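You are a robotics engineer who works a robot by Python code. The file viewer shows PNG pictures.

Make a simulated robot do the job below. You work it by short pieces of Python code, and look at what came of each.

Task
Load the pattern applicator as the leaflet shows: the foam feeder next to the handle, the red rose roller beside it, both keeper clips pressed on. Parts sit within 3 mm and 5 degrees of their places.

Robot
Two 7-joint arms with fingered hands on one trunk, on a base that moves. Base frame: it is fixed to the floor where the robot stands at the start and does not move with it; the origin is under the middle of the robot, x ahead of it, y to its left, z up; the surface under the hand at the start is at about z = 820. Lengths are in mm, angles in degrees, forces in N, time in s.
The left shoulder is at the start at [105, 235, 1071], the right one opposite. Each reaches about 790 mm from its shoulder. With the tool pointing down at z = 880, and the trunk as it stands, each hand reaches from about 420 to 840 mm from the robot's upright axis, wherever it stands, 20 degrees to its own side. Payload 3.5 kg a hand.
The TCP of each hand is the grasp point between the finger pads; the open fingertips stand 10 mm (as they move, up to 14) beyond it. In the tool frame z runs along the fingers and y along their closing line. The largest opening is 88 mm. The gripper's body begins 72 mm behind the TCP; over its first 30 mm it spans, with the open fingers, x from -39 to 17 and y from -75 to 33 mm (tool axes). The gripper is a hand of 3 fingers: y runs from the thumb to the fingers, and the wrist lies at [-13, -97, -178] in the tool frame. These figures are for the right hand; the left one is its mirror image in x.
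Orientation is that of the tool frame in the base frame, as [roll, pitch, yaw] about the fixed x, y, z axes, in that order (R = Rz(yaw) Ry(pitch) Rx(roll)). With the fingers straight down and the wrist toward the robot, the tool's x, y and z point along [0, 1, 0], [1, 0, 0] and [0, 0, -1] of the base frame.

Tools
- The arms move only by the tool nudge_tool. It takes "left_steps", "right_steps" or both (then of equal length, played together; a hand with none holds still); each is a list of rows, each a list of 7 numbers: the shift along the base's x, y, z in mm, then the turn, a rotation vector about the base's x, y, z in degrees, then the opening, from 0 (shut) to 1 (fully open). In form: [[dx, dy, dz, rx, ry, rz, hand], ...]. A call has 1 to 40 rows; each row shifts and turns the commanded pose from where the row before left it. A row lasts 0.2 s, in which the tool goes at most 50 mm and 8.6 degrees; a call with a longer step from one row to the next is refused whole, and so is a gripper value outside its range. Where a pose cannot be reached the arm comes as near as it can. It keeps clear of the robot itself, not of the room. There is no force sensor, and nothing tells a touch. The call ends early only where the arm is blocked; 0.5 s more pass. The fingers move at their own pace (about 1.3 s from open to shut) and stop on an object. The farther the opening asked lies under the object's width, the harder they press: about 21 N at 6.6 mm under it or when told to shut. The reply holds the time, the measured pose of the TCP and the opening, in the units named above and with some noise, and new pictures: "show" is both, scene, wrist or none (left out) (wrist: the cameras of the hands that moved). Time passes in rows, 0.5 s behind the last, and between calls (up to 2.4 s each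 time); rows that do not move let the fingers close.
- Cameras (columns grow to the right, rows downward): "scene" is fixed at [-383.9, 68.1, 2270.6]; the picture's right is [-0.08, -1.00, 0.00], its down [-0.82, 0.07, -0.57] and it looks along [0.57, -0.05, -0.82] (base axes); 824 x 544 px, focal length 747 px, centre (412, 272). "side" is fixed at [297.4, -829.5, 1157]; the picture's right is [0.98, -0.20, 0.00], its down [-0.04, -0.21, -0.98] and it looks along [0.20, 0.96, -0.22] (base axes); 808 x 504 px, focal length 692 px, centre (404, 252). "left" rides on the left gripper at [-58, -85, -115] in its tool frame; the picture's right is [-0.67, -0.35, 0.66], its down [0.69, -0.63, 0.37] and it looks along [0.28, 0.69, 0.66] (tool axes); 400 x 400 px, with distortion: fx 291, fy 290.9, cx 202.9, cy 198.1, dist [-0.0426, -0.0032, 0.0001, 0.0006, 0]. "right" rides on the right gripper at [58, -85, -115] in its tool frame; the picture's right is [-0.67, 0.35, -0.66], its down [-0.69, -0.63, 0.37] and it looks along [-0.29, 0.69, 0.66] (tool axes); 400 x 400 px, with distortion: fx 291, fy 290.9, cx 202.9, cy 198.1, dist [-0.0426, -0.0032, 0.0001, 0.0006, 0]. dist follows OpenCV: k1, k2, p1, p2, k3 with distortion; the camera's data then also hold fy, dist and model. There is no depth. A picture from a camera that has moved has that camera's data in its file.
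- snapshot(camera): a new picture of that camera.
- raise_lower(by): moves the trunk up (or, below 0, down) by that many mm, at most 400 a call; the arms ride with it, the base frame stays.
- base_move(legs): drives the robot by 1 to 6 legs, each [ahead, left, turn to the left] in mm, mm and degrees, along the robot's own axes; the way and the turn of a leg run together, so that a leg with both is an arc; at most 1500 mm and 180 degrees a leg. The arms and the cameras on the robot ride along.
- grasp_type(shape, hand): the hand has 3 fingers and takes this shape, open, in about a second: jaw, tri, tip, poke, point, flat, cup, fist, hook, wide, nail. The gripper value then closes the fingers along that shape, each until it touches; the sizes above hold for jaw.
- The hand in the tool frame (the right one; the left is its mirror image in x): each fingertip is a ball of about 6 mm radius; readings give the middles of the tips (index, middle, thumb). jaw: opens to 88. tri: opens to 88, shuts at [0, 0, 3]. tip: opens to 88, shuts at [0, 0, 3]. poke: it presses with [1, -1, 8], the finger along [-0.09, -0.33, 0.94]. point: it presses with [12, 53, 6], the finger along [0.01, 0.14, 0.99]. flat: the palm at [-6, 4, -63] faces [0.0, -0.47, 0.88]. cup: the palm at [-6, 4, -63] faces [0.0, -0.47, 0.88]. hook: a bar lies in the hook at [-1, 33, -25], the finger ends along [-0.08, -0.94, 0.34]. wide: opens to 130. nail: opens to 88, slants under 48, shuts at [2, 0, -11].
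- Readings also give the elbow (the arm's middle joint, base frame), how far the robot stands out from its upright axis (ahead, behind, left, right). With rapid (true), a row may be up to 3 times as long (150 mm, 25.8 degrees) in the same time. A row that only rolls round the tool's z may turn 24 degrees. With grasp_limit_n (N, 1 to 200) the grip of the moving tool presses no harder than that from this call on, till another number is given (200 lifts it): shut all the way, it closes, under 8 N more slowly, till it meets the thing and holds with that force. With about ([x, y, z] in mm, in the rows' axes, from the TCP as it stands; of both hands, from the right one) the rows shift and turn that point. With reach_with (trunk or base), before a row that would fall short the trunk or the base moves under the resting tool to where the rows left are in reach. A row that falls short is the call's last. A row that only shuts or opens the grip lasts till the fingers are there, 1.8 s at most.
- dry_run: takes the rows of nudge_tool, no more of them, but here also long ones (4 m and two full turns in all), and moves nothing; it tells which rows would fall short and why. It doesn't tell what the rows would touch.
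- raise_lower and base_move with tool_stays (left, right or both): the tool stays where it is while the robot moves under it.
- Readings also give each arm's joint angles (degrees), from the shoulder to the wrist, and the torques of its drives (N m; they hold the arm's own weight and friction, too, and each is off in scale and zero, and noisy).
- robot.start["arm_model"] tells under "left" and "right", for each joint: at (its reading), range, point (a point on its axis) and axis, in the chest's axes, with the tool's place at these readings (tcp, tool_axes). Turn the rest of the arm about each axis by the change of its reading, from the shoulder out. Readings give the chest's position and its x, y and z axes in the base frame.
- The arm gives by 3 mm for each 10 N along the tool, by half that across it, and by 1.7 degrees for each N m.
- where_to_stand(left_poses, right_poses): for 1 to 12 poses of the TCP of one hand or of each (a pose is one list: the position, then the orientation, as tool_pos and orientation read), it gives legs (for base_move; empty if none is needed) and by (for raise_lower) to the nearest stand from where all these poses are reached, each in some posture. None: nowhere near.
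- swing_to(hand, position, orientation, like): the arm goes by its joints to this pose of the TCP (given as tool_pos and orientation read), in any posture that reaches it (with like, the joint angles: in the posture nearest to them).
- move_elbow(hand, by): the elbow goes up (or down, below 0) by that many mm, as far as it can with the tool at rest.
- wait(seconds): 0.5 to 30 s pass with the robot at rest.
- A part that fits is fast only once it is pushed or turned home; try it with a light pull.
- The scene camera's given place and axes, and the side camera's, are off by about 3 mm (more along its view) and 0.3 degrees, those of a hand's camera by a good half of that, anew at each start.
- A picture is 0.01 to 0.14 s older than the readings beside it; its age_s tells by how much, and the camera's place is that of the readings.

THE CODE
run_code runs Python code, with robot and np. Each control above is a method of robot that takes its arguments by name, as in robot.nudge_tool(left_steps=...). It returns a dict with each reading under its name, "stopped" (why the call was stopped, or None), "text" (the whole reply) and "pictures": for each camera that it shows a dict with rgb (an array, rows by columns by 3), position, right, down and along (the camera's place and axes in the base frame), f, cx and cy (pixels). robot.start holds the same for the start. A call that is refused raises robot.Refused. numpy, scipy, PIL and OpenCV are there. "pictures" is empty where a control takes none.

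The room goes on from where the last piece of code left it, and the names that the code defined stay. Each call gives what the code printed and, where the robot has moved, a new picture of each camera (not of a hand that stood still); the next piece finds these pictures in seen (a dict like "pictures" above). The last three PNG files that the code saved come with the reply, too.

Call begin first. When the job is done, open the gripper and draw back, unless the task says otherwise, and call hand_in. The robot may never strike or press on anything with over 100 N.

Request:
begin()

```text
The code runs in /workdir/runs/start0.
t: 0.0
left_tool_pos: [437.0, 267.0, 1086.9]
left_orientation: [180.0, 0.1, 90.1]
left_finger_gap: 87.5
left_shape: jaw
left_fingertips: [[-5.5, 48.7, 1.9], [8.3, 50.3, 2.9], [-0.2, -49.9, 0.9]]
left_joint angles: [87.3, 95.7, -31.2, 128.8, 129.2, -111.7, 95.4]
left_joint torques: [5.72, 3.0, 4.0, -3.24, -0.31, 0.07, 0.21]
left_elbow: [205.5, 511.0, 1155.9]
right_tool_pos: [401.2, -55.4, 1099.3]
right_orientation: [-179.9, 0.0, 90.0]
right_finger_gap: 87.5
right_shape: jaw
right_fingertips: [[5.7, 49.1, 1.4], [-9.6, 49.1, 3.0], [0.5, -49.8, 0.7]]
right_joint angles: [133.9, 59.8, -69.8, 125.7, -124.1, 116.3, -122.6]
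right_joint torques: [8.84, 0.97, 4.04, -3.11, -0.45, -0.06, 0.16]
right_elbow: [317.2, -353.8, 1260.6]
trunk travel left (down, up): [-150.0, 305.0]
robot x, y, heading: [-1.2, -3.1, -0.1]
stands out: [501.0, 234.0, 572.0, 414.0]
chest position: [45.7, 0.8, 1066.8]
chest axes: [[0.9695, -0.0002, -0.2451], [0.0, 1.0, -0.0008], [0.2451, 0.0008, 0.9695]]
at 0 s; pictures: scene, right, left, side
```

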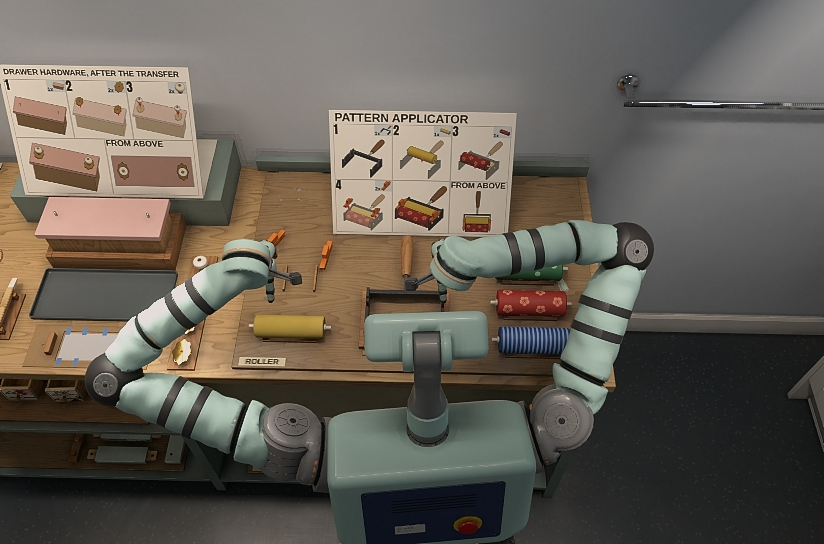

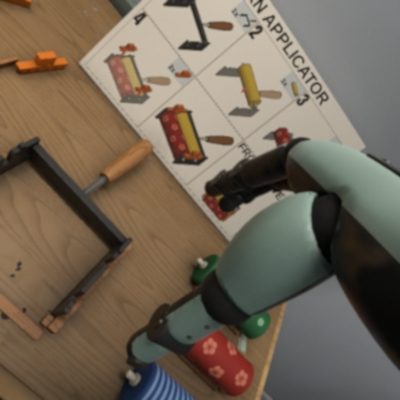

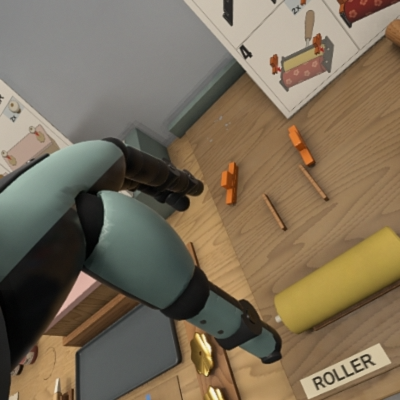

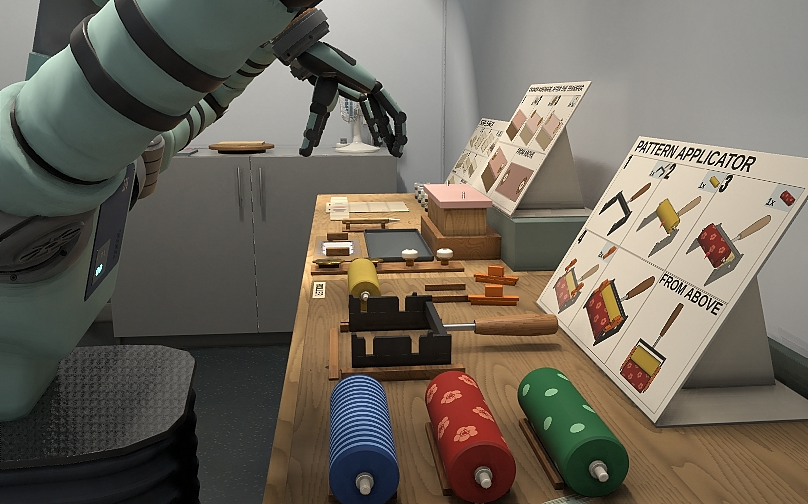

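```python
from PIL import Image
import cv2, json
P=robot.start['pictures']
for k,v in P.items():
    print(k,{a:b for a,b in v.items() if a!='rgb'})
def crop(p,box,s,name):
    im=Image.fromarray(p['rgb'] if isinstance(p,dict) else p).crop(box)
    im=im.resize((int(im.width*s),int(im.height*s)),Image.BICUBIC); im.save(name)
crop(P['scene'],(320,100,530,245),6,'a.png')
crop(P['side'],(530,130,808,430),4,'b.png')
crop(P['side'],(300,240,640,504),4,'c.png')
print(robot.start['arm_model'])
print(robot.start.keys())
```

```text
scene {'position': array([-383.9,   68.1, 2270.6]), 'right': array([-0.0797, -0.9968,  0.    ]), 'down': array([-0.8206,  0.0656, -0.5677]), 'along': array([ 0.5659, -0.0453, -0.8232]), 'f': 747.3, 'cx': 412.0, 'cy': 272.0, 'age_s': 0.044}
right {'position': array([ 315.8,    2.5, 1215.1]), 'right': array([ 0.3499, -0.6696,  0.6551]), 'down': array([-0.6293, -0.6861, -0.3651]), 'along': array([ 0.6939, -0.2844, -0.6615]), 'f': 291.0, 'cx': 202.9, 'cy': 198.1, 'fy': 290.9, 'dist': array([-0.0426, -0.0032,  0.0001,  0.0006,  0.    ]), 'model': 'radial', 'age_s': 0.043}
left {'position': array([ 351.2,  207. , 1201.1]), 'right': array([-0.3493, -0.6696, -0.6554]), 'down': array([-0.63  ,  0.6856, -0.3648]), 'along': array([ 0.6936,  0.2855, -0.6613]), 'f': 291.0, 'cx': 202.9, 'cy': 198.1, 'fy': 290.9, 'dist': array([-0.0426, -0.0032,  0.0001,  0.0006,  0.    ]), 'model': 'radial', 'age_s': 0.017}
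side {'position': array([ 297.4, -829.5, 1157. ]), 'right': array([ 0.9788, -0.2049,  0.    ]), 'down': array([-0.0444, -0.212 , -0.9763]), 'along': array([ 0.2   ,  0.9556, -0.2166]), 'f': 692.4, 'cx': 404.0, 'cy': 252.0, 'age_s': 0.029}
{'left': {'at': [87.25, 95.71, -31.22, 128.79, 129.18, -111.69, 95.41], 'range': [[-66.0, 170.0], [-23.0, 147.0], [-147.0, 147.0], [2.0, 144.0], [-164.0, 164.0], [-164.0, 164.0], [-172.0, 172.0]], 'point': [[36.1, 172.1, 0.7], [56.0, 233.9, 18.9], [73.8, 318.7, 44.4], [131.3, 506.7, 125.9], [173.2, 443.2, 184.3], [231.8, 276.7, 265.7], [274.7, 276.8, 231.4]], 'axis': [[0.0012, -0.9551, -0.2963], [0.0448, -0.2959, 0.9542], [-0.1977, -0.9389, -0.2819], [0.8143, 0.0028, -0.5805], [-0.3015, 0.8566, -0.4188], [-0.9293, 0.0805, -0.3606], [-0.7808, -0.0008, 0.6248]], 'slides': [False, False, False, False, False, False, False], 'tcp': [369.7, 264.2, 117.4], 'tool_axes': [[-0.0011, 1.0, -0.0001], [0.9689, 0.0011, 0.2475], [0.2475, 0.0002, -0.9689]]}, 'right': {'at': [133.9, 59.81, -69.78, 125.73, -124.06, 116.33, -122.63], 'range': [[-66.0, 170.0], [-23.0, 147.0], [-147.0, 147.0], [2.0, 144.0], [-164.0, 164.0], [-164.0, 164.0], [-172.0, 172.0]], 'point': [[36.2, -173.9, 0.4], [50.5, -231.3, 32.6], [98.2, -276.2, 94.9], [215.7, -355.9, 253.3], [219.6, -262.4, 274.2], [193.9, -69.8, 268.0], [236.8, -69.7, 233.6]], 'axis': [[-0.0008, -0.9556, 0.2948], [0.6957, -0.2123, -0.6862], [0.5281, -0.4965, 0.689], [-0.8212, -0.0917, 0.5633], [-0.1326, 0.9907, -0.032], [-0.0662, 0.4676, -0.8815], [0.7802, 0.0011, -0.6255]], 'slides': [False, False, False, False, False, False, False], 'tcp': [331.6, -56.9, 119.5], 'tool_axes': [[-0.0008, 1.0, 0.0007], [0.9691, 0.0006, 0.2467], [0.2467, 0.0009, -0.9691]]}}
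dict_keys(['stopped', 'text', 't', 'left_tool_pos', 'left_orientation', 'left_finger_gap', 'left_shape', 'left_fingertips', 'left_joint angles', 'left_joint torques', 'left_elbow', 'right_tool_pos', 'right_orientation', 'right_finger_gap', 'right_shape', 'right_fingertips', 'right_joint angles', 'right_joint torques', 'right_elbow', 'trunk travel left (down, up)', 'robot x, y, heading', 'stands out', 'chest position', 'chest axes', 'pictures', 'arm_model'])
at 0 s; pictures: a.png, b.png, c.png
```

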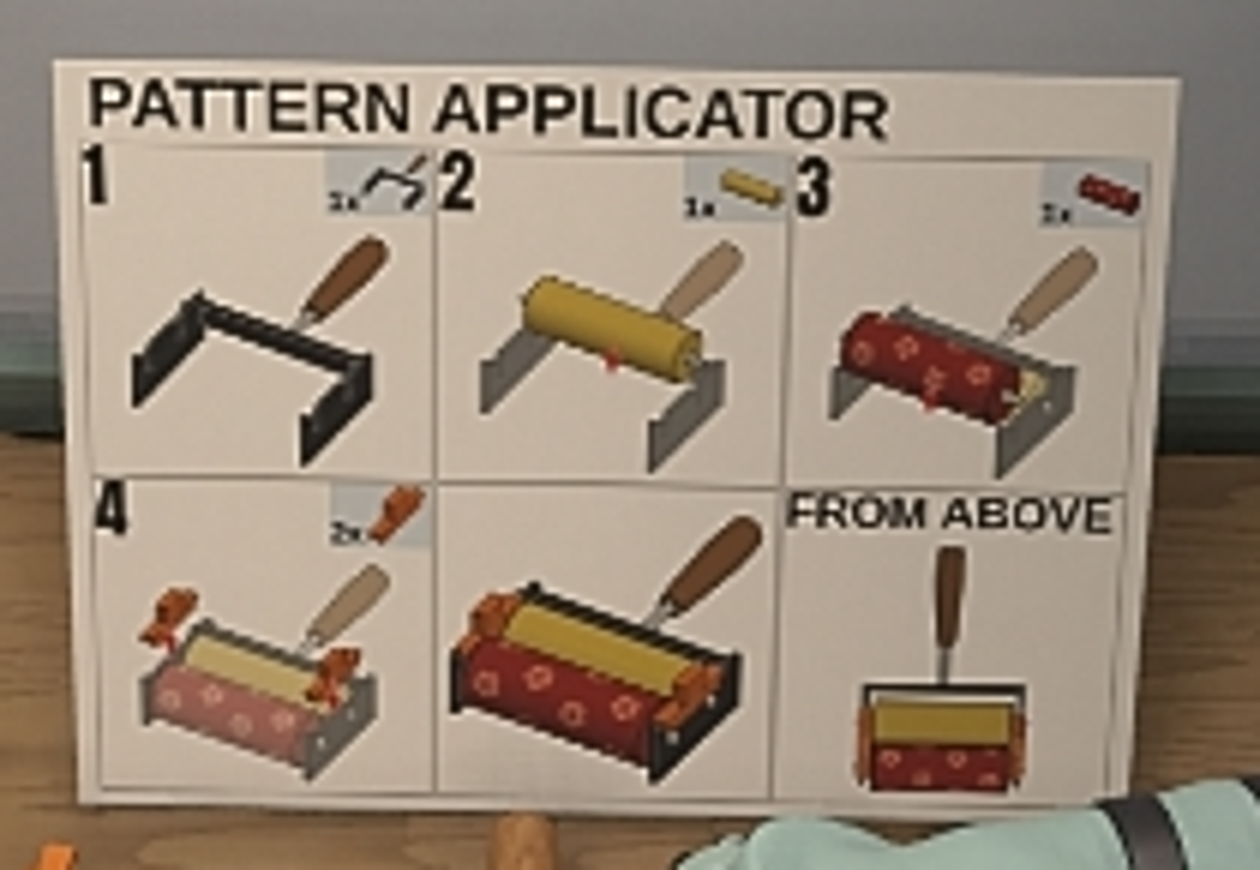

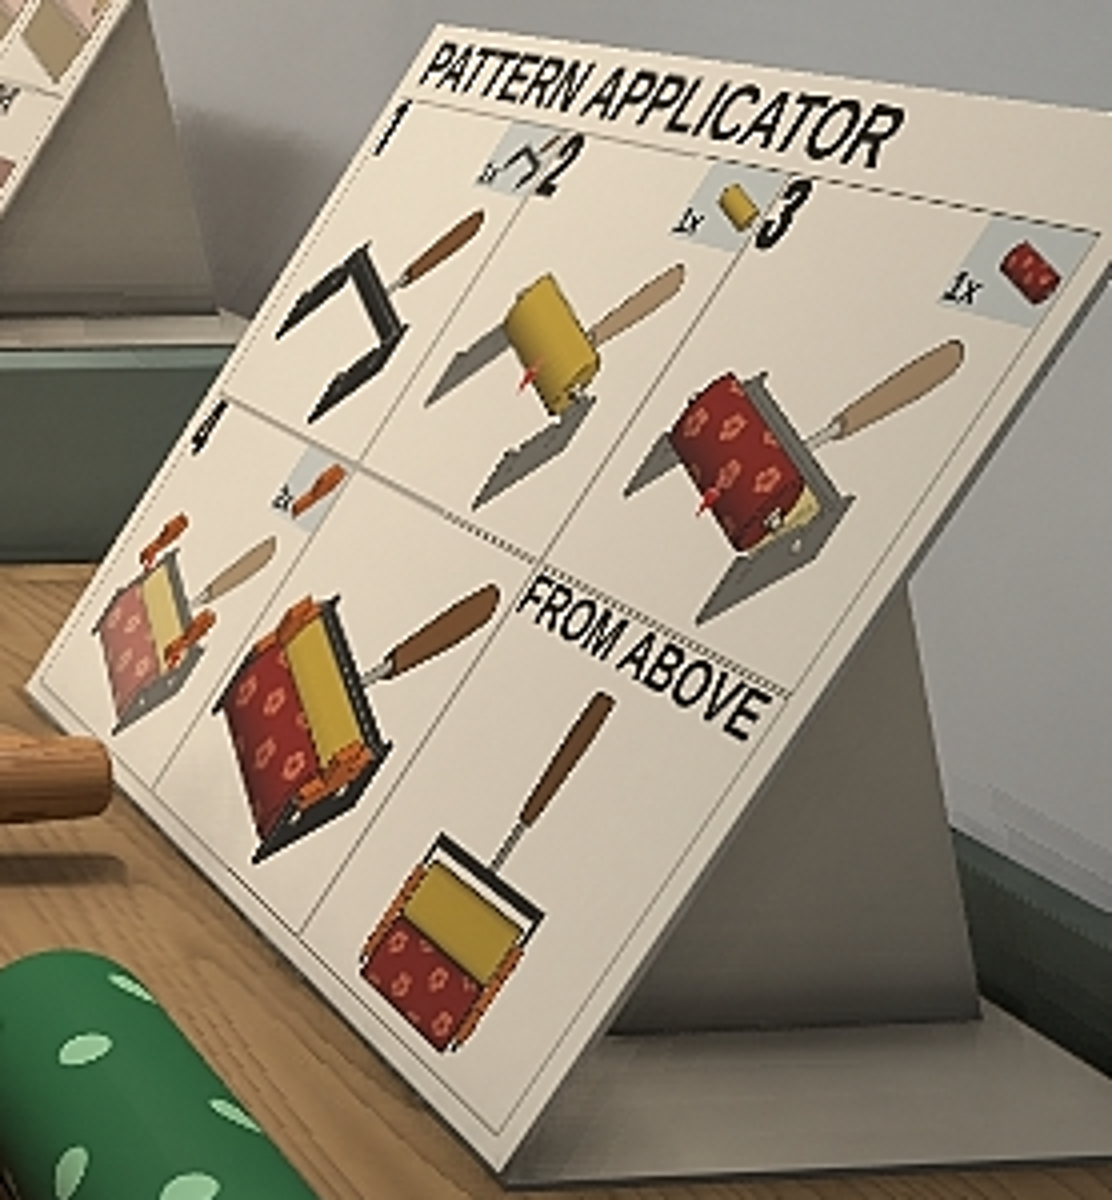

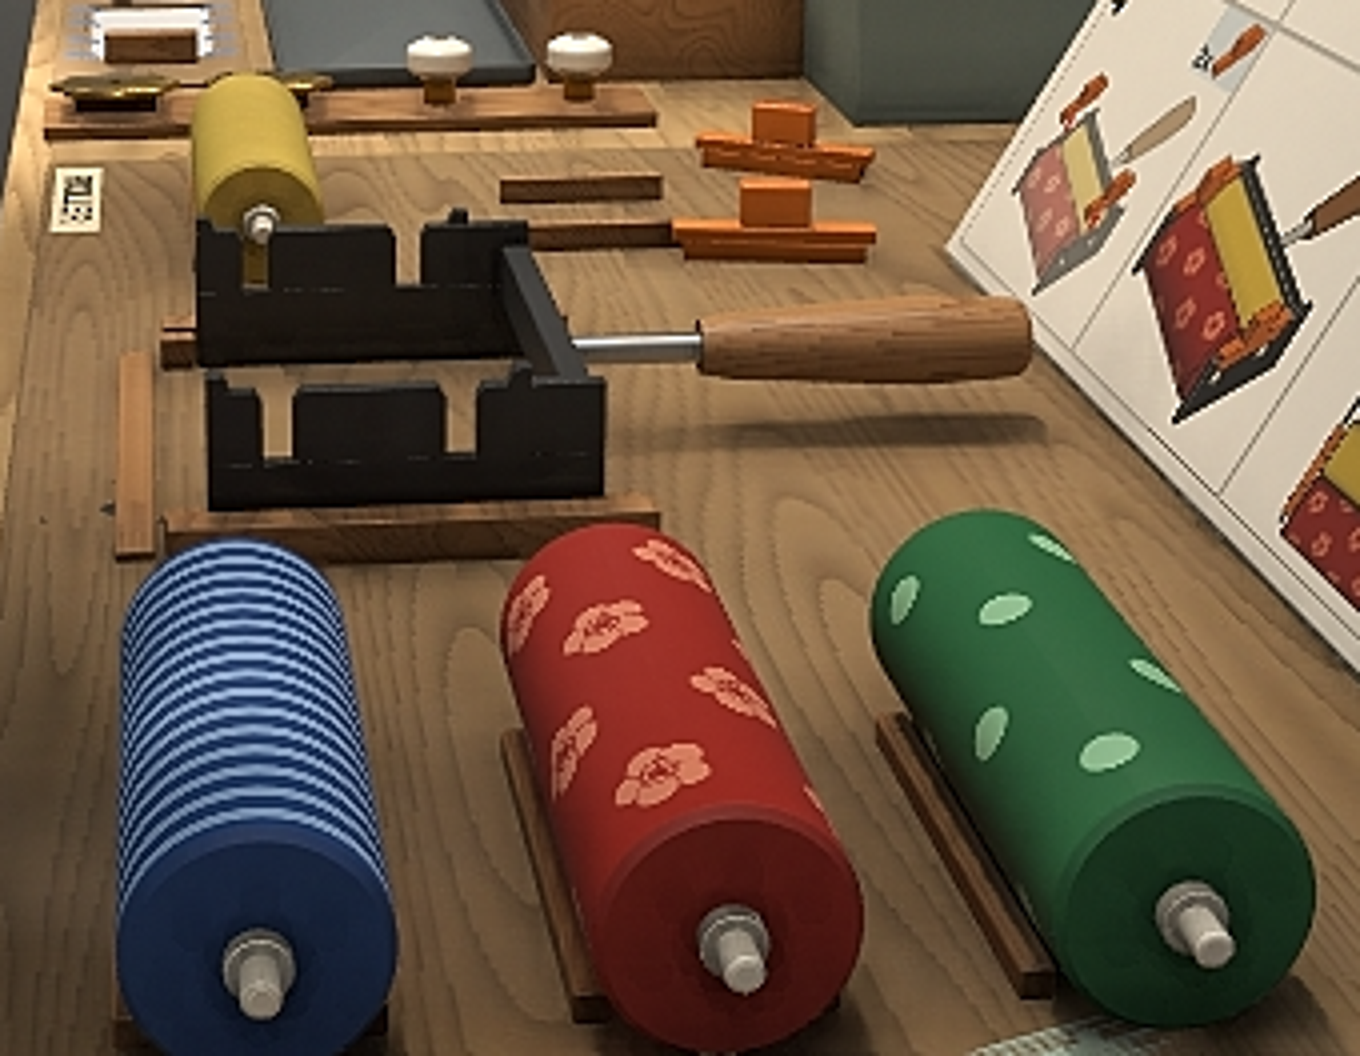

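```python
crop(P['right'],(0,0,400,400),3,'a.png')
crop(P['left'],(0,0,400,400),3,'b.png')
crop(P['scene'],(220,210,620,400),3.5,'c.png')
from scipy.spatial.transform import Rotation as Rot
def ray(p,u,v):
    if 'dist' in p:
        K=np.array([[p['f'],0,p['cx']],[0,p['fy'],p['cy']],[0,0,1]])
        x,y=cv2.undistortPoints(np.array([[[u,v]]],float),K,np.array(p['dist']))[0,0]
    else:
        x=(u-p['cx'])/p['f'];y=(v-p['cy'])/p['f']
    d=x*np.array(p['right'])+y*np.array(p['down'])+np.array(p['along'])
    return np.array(p['position'],float),d/np.linalg.norm(d)
def onz(p,u,v,z):
    o,d=ray(p,u,v); return o+d*(z-o[2])/d[2]
def proj(p,X):
    X=np.atleast_2d(np.array(X,float))-p['position']
    c=np.stack([X@p['right'],X@p['down'],X@p['along']],1)
    x=c[:,0]/c[:,2];y=c[:,1]/c[:,2]
    if 'dist' in p:
        k1,k2,p1,p2,k3=p['dist'];r2=x*x+y*y
        s=1+k1*r2+k2*r2*r2
        x,y=x*s+2*p1*x*y+p2*(r2+2*x*x),y*s+p1*(r2+2*y*y)+2*p2*x*y
        return np.stack([x*p['f']+p['cx'],y*p['fy']+p['cy']],1)
    return np.stack([x*p['f']+p['cx'],y*p['f']+p['cy']],1)
def tri(obs):
    A=np.zeros((3,3));b=np.zeros(3)
    for p,u,v in obs:
        o,d=ray(p,u,v);M=np.eye(3)-np.outer(d,d);A+=M;b+=M@o
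    X=np.linalg.solve(A,b)
    return X,[np.round(proj(p,X)[0]-[u,v],1) for p,u,v in obs]
np.set_printoptions(precision=1,suppress=True)
print(tri([(P['scene'],570,305),(P['side'],486,483)]))
print(tri([(P['scene'],331,328),(P['side'],365,297)]))
print(tri([(P['scene'],407,237),(P['side'],557,324),(P['right'],150,145)]))
```

```text
(array([ 466.6, -353. ,  858.3]), [array([0.2, 1.3]), array([ 2.9, -2.1])])
(array([448.9, 178.1, 861.9]), [array([0.1, 0.8]), array([ 0.9, -0.6])])
(array([679.8, -10.2, 865.4]), [array([2.1, 1. ]), array([ 1.9, -1.5]), array([-2.5, -2. ])])
at 0 s; pictures: a.png, b.png, c.png
```

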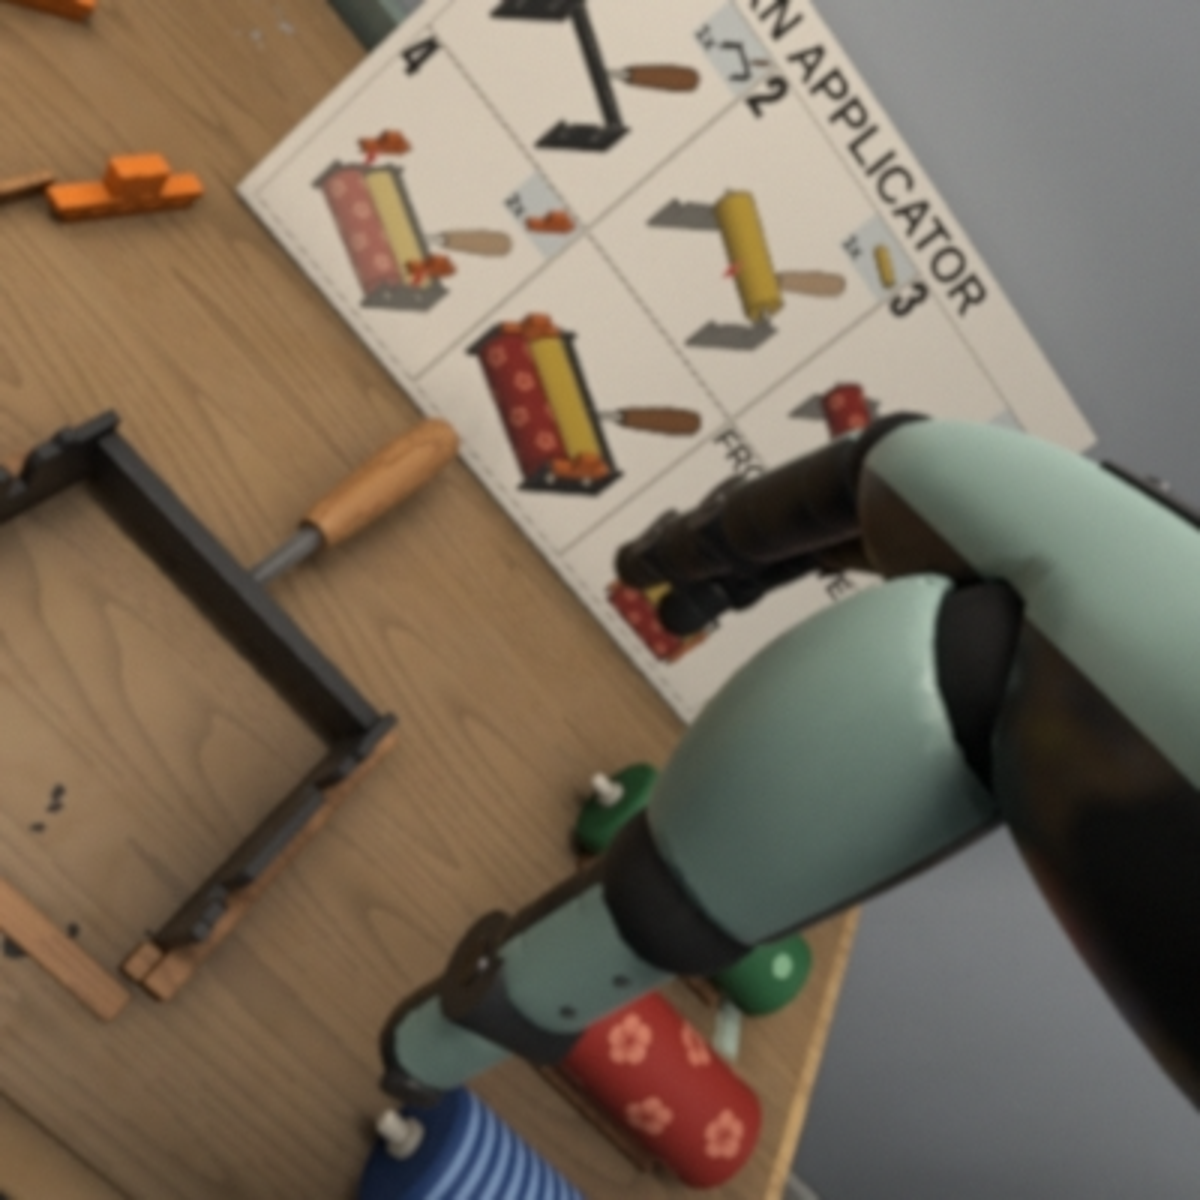

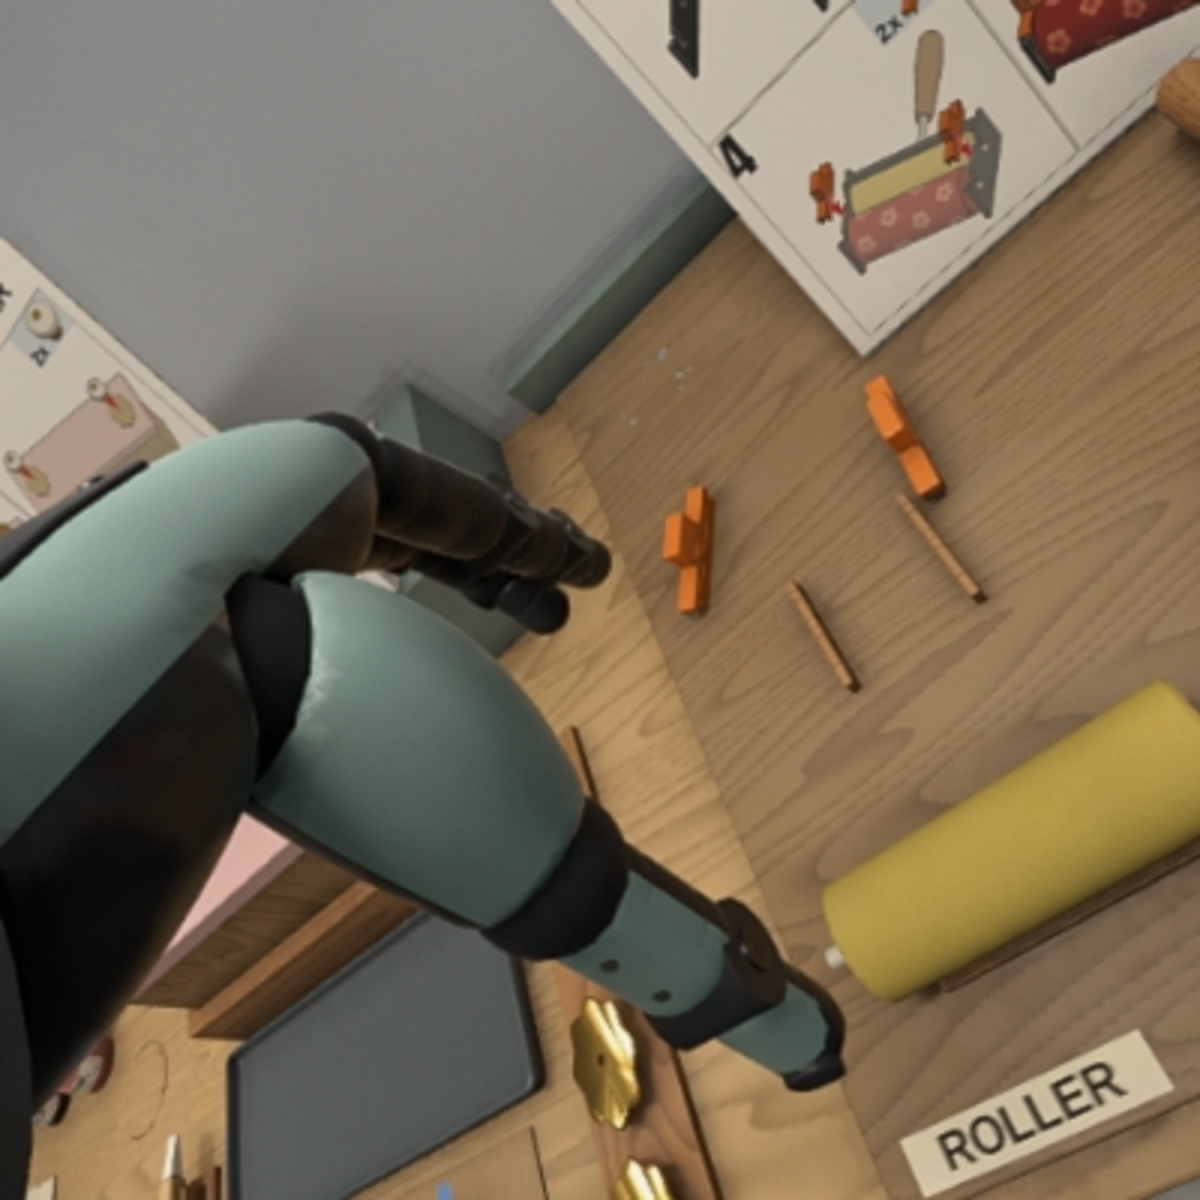

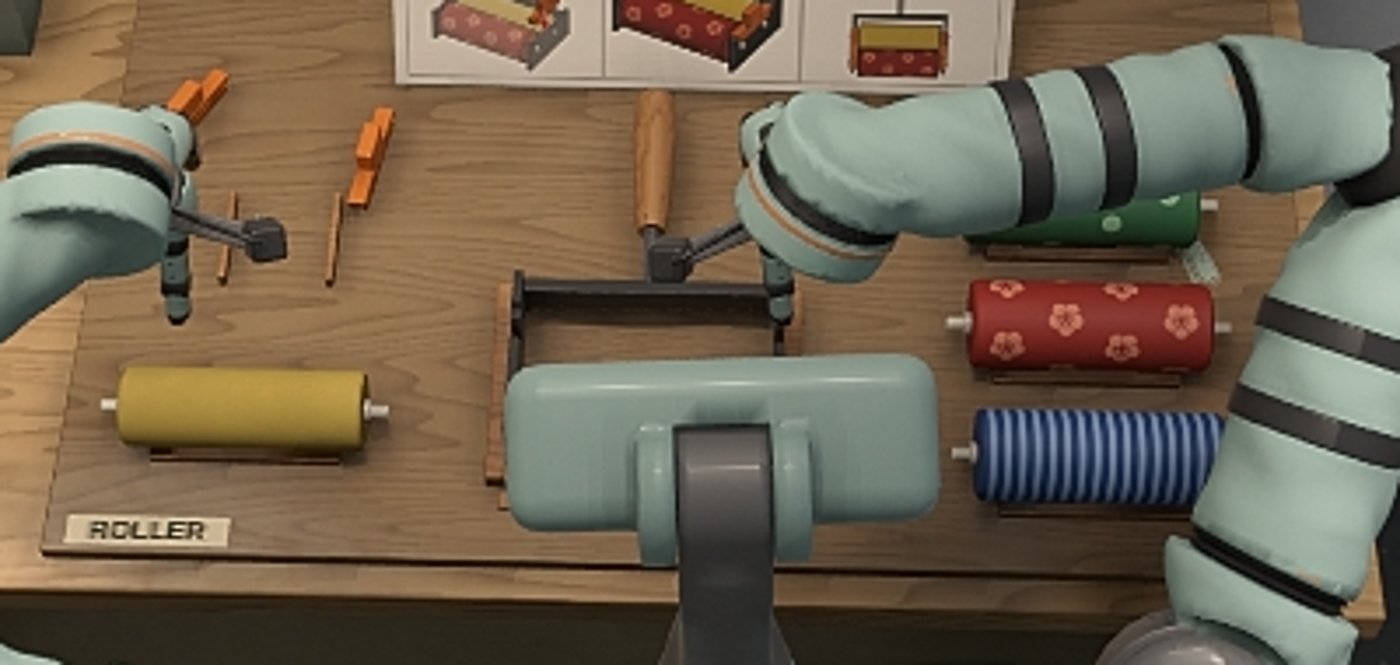

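```python
S=robot.start
GR={'left':1.0,'right':1.0}
def pose(h,s=None):
    s=s or S
    return np.array(s[h+'_tool_pos'],float),Rot.from_euler('xyz',s[h+'_orientation'],degrees=True)
def Rdown(yaw=0):  # yaw 0: wrist toward robot
    return Rot.from_euler('xyz',[180,0,90+yaw],degrees=True)
def rows_to(p0,R0,p1,R1,g,step=30,ang=6,n=None):
    d=np.array(p1,float)-p0; rv=(R1*R0.inv()).as_rotvec(degrees=True)
    n=n or max(1,int(np.ceil(max(np.linalg.norm(d)/step,np.linalg.norm(rv)/ang))))
    return [[*map(float,d/n),*map(float,rv/n),float(g)] for i in range(n)]
def rep(h):
    print(h,'t',S['t'],'pos',S[h+'_tool_pos'],'ori',S[h+'_orientation'],'gap',S[h+'_finger_gap'],'stopped',S['stopped'])
def nud(h,rows,**kw):
    global S
    S=robot.nudge_tool(**{h+'_steps':rows},**kw); GR[h]=rows[-1][6]
    if S['stopped']: print('STOP',S['text'])
    return S
def go(h,p,R=None,g=None,step=30,ang=6,quiet=False,**kw):
    p0,R0=pose(h); R=R0 if R is None else R; g=GR[h] if g is None else g
    rows=rows_to(p0,R0,p,R,g,step,ang)
    for i in range(0,len(rows),40):
        nud(h,rows[i:i+40],**kw)
        if S['stopped']: break
    if not quiet: rep(h)
    return S
def dry(h,p,R=None):
    p0,R0=pose(h); R=R0 if R is None else R
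    r=robot.dry_run(**{h+'_steps':rows_to(p0,R0,p,R,GR[h],45,8)}); return r['text']
def snap(c):
    r=robot.snapshot(camera=c); return r['pictures'][c]
print(dry('right',[380,-80,1000],Rdown(0)))
print(dry('right',[470,-270,865],Rdown(0)))
print(dry('left',[450,260,865],Rdown(0)))
print(dry('left',[500,0,865],Rdown(0)))
print(robot.snapshot(camera='right').keys())
```

```text
every row is in reach
right fingertips at the last pose, as now bent (base frame): [[428.0, -76.0, 999.0], [429.0, -90.0, 998.0], [329.0, -81.0, 1000.0]]
every row is in reach
right fingertips at the last pose, as now bent (base frame): [[518.0, -265.0, 864.0], [519.0, -279.0, 863.0], [419.0, -270.0, 865.0]]
every row is in reach
left fingertips at the last pose, as now bent (base frame): [[498.0, 253.0, 865.0], [499.0, 267.0, 864.0], [399.0, 258.0, 866.0]]
every row is in reach
left fingertips at the last pose, as now bent (base frame): [[548.0, -7.0, 865.0], [549.0, 7.0, 864.0], [449.0, -2.0, 866.0]]
dict_keys(['stopped', 'text', 'taken', 'pictures'])
at 0 s; pictures: scene, side
```

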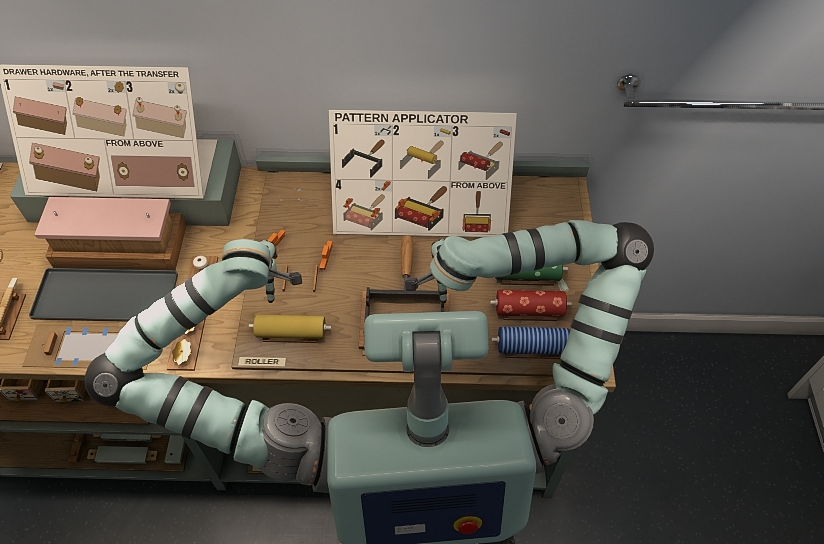

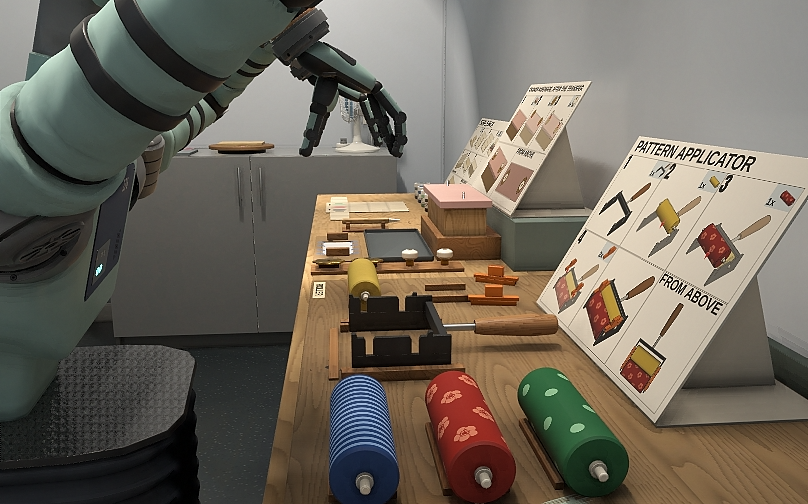

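```python
V={}
go('right',[400,-100,980],Rdown(0)); V['r1']=snap('right')
print(S['text'])
go('right',[450,-60,940],Rdown(0)); V['r2']=snap('right')
go('right',[450,-150,940],Rdown(0)); V['r3']=snap('right')
for k,n in zip(['r1','r2','r3'],'abc'): crop(V[k],(0,0,400,400),3,n+'.png')
```

```text
right t 2.2 pos [399.3, -99.9, 981.8] ori [-179.9, 0.1, 90.0] gap 87.7 stopped None
t: 2.2
left_tool_pos: [437.0, 266.7, 1087.3]
left_orientation: [-179.9, 0.1, 90.1]
left_finger_gap: 87.5
left_shape: jaw
left_fingertips: [[-5.5, 48.7, 1.9], [8.3, 50.3, 2.9], [-0.2, -49.9, 0.9]]
left_joint angles: [87.3, 95.7, -31.3, 128.7, 129.3, -111.8, 95.4]
left_joint torques: [5.71, 3.01, 3.92, -3.27, -0.28, 0.07, 0.2]
left_elbow: [206.9, 508.5, 1158.8]
right_tool_pos: [399.3, -99.9, 981.8]
right_orientation: [-179.9, 0.1, 90.0]
right_finger_gap: 87.7
right_shape: jaw
right_fingertips: [[5.7, 49.1, 1.4], [-9.6, 49.1, 3.0], [0.5, -49.8, 0.7]]
right_joint angles: [119.0, 65.8, -76.4, 143.3, -137.4, 107.9, -109.2]
right_joint torques: [9.22, 1.46, 4.23, -1.76, -0.43, 0.05, 0.21]
right_elbow: [328.1, -396.3, 1200.0]
right joints allow a turn about the tool's z of: [320.0, -60.0]
trunk travel left (down, up): [-150.0, 305.0]
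robot x, y, heading: [-1.2, -3.1, -0.1]
stands out: [502.0, 234.0, 572.0, 458.0]
chest position: [45.7, 0.6, 1066.8]
chest axes: [[0.9695, -0.0002, -0.245], [0.0, 1.0, -0.0007], [0.245, 0.0006, 0.9695]]
right t 3.4 pos [451.8, -60.1, 937.9] ori [-179.9, 0.0, 89.9] gap 87.7 stopped None
right t 4.5 pos [447.3, -150.5, 942.4] ori [-180.0, -0.2, 89.9] gap 87.7 stopped None
at 5 s; pictures: scene, right, side, a.png, b.png, c.png
```

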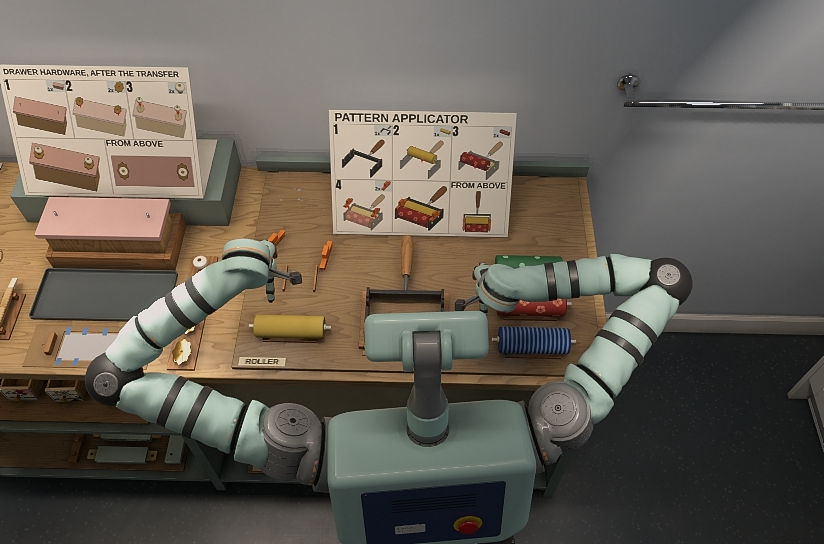

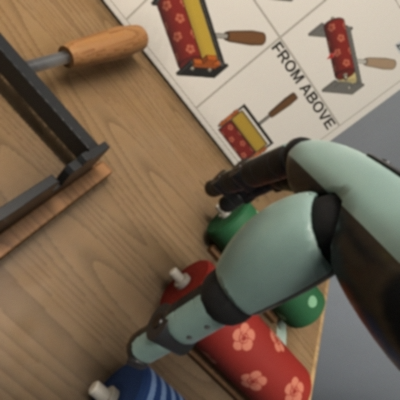

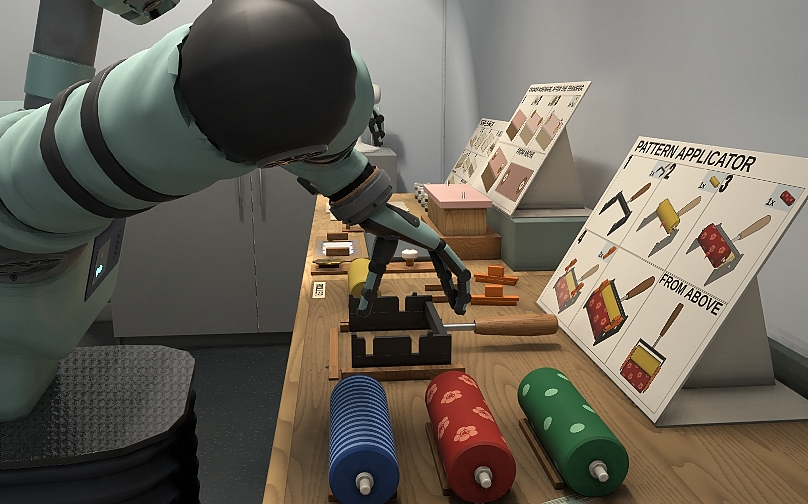

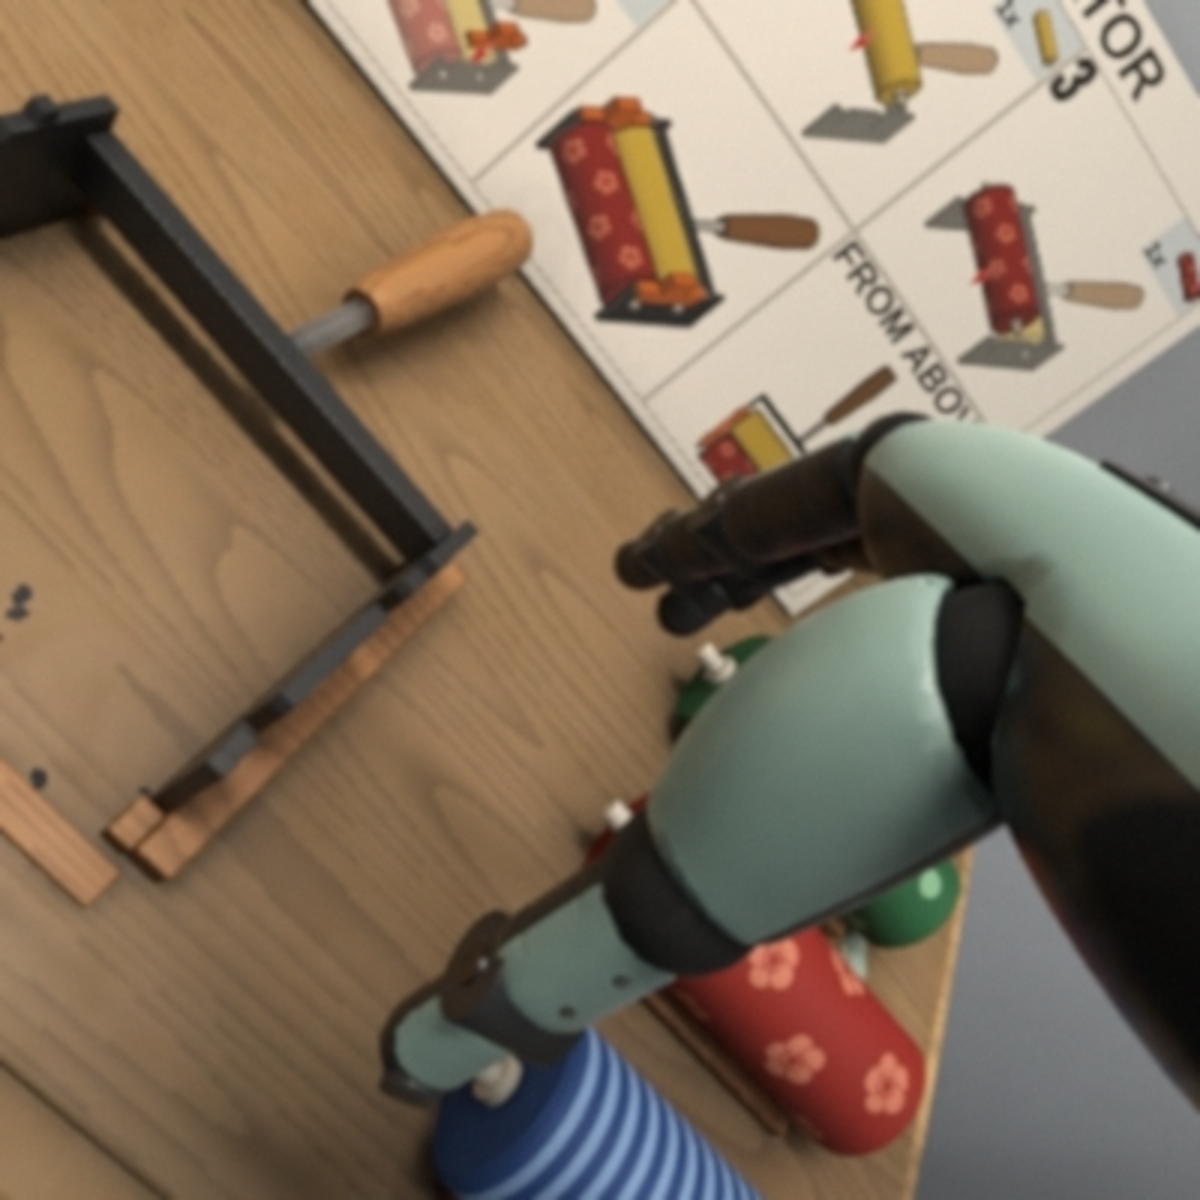

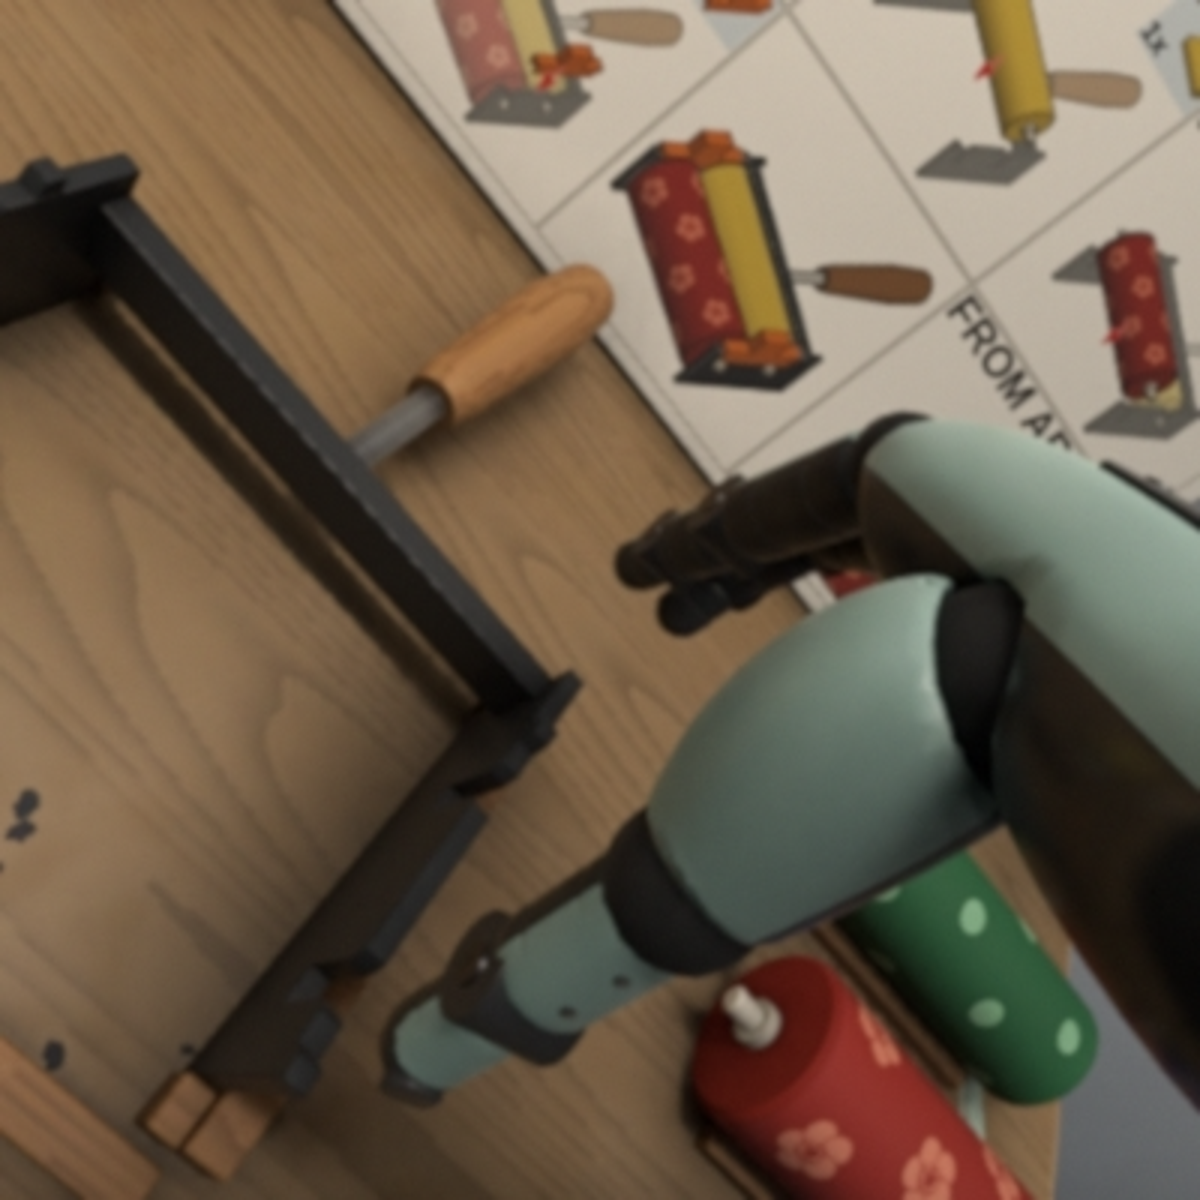

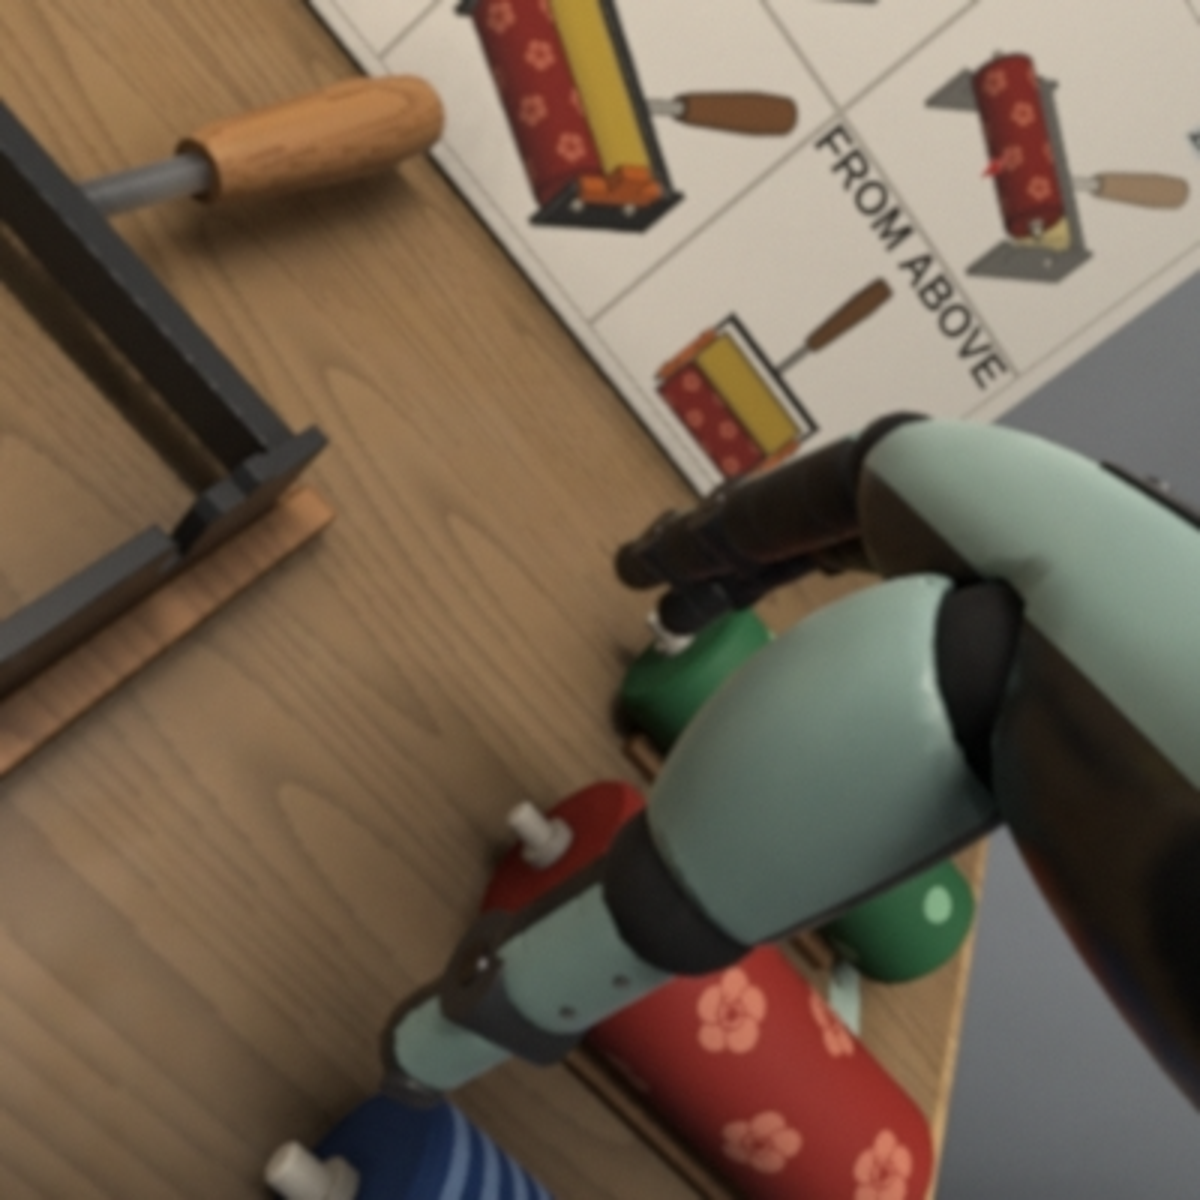

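```python
S=robot.wait(seconds=1); rep('right')
CMD={'right':[np.array([448.9,-150,940.3]),Rdown(0)],'left':[pose('left',robot.start)[0],Rdown(0)]}
def nud(h,rows,**kw):
    global S
    S=robot.nudge_tool(**{h+'_steps':rows},**kw); GR[h]=rows[-1][6]
    for r in rows:
        CMD[h][0]=CMD[h][0]+np.array(r[:3]); CMD[h][1]=Rot.from_rotvec(r[3:6],degrees=True)*CMD[h][1]
    if S['stopped']:
        print('STOP',S['text']); CMD[h]=list(pose(h))
    return S
def go(h,p,R=None,g=None,step=30,ang=6,quiet=False,hold=0,**kw):
    p0,R0=CMD[h]; R=R0 if R is None else R; g=GR[h] if g is None else g
    rows=rows_to(p0,R0,p,R,g,step,ang)+[[0,0,0,0,0,0,float(g)]]*hold
    for i in range(0,len(rows),40):
        nud(h,rows[i:i+40],**kw)
        if S['stopped']: break
    if not quiet: rep(h)
    return S
def snap(c):
    r=robot.snapshot(camera=c); p=dict(r['pictures'][c])
    if c in('left','right'): p['tool']=pose(c); p['hand']=c
    return p
go('right',[450,-150,960],hold=1)
go('right',[440,0,950],hold=2); V['r4']=snap('right')
go('right',[430,70,950],hold=2); V['r5']=snap('right')
print(S['text'])
go('right',[420,-30,980],hold=2); V['r6']=snap('right')
for k,n in zip(['r4','r5','r6'],'abc'): crop(V[k],(0,0,400,400),3,n+'.png')
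```

```text
right t 5.5 pos [447.0, -150.6, 942.5] ori [-180.0, -0.1, 89.9] gap 87.7 stopped None
right t 6.1 pos [448.5, -151.1, 960.6] ori [-180.0, -0.1, 89.9] gap 87.7 stopped None
right t 8.0 pos [440.0, -1.1, 950.9] ori [-180.0, -0.1, 89.9] gap 87.7 stopped None
right t 9.1 pos [429.7, 69.5, 950.7] ori [-180.0, -0.1, 89.8] gap 87.7 stopped None
t: 9.1
left_tool_pos: [437.0, 266.0, 1086.6]
left_orientation: [-179.9, 0.1, 90.1]
left_finger_gap: 87.5
left_shape: jaw
left_fingertips: [[-5.5, 48.7, 1.9], [8.3, 50.3, 2.9], [-0.2, -49.9, 0.9]]
left_joint angles: [88.5, 95.6, -31.3, 128.5, 130.3, -112.7, 95.9]
left_joint torques: [5.34, 2.97, 4.14, -3.57, -0.37, 0.1, 0.17]
left_elbow: [204.8, 506.0, 1154.3]
right_tool_pos: [429.7, 69.5, 950.7]
right_orientation: [-180.0, -0.1, 89.8]
right_finger_gap: 87.7
right_shape: jaw
right_fingertips: [[5.7, 49.1, 1.4], [-9.6, 49.1, 3.0], [0.5, -49.8, 0.7]]
right_joint angles: [123.1, 30.3, -81.4, 114.6, -143.4, 110.4, -103.8]
right_joint torques: [10.72, 3.86, 5.34, -1.31, -0.5, -0.06, 0.2]
right_elbow: [391.1, -220.9, 1183.5]
right joints allow a turn about the tool's z of: [300.0, -70.0]
trunk travel left (down, up): [-150.0, 305.0]
robot x, y, heading: [-1.2, -3.1, -0.1]
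stands out: [502.0, 234.0, 572.0, 302.0]
chest position: [48.3, 1.4, 1063.0]
chest axes: [[0.9683, -0.0003, -0.2499], [0.0, 1.0, -0.0012], [0.2499, 0.0011, 0.9683]]
right t 10.8 pos [418.6, -30.2, 980.8] ori [-180.0, -0.1, 89.9] gap 87.7 stopped None
at 11 s; pictures: scene, right, side, a.png, b.png, c.png
```

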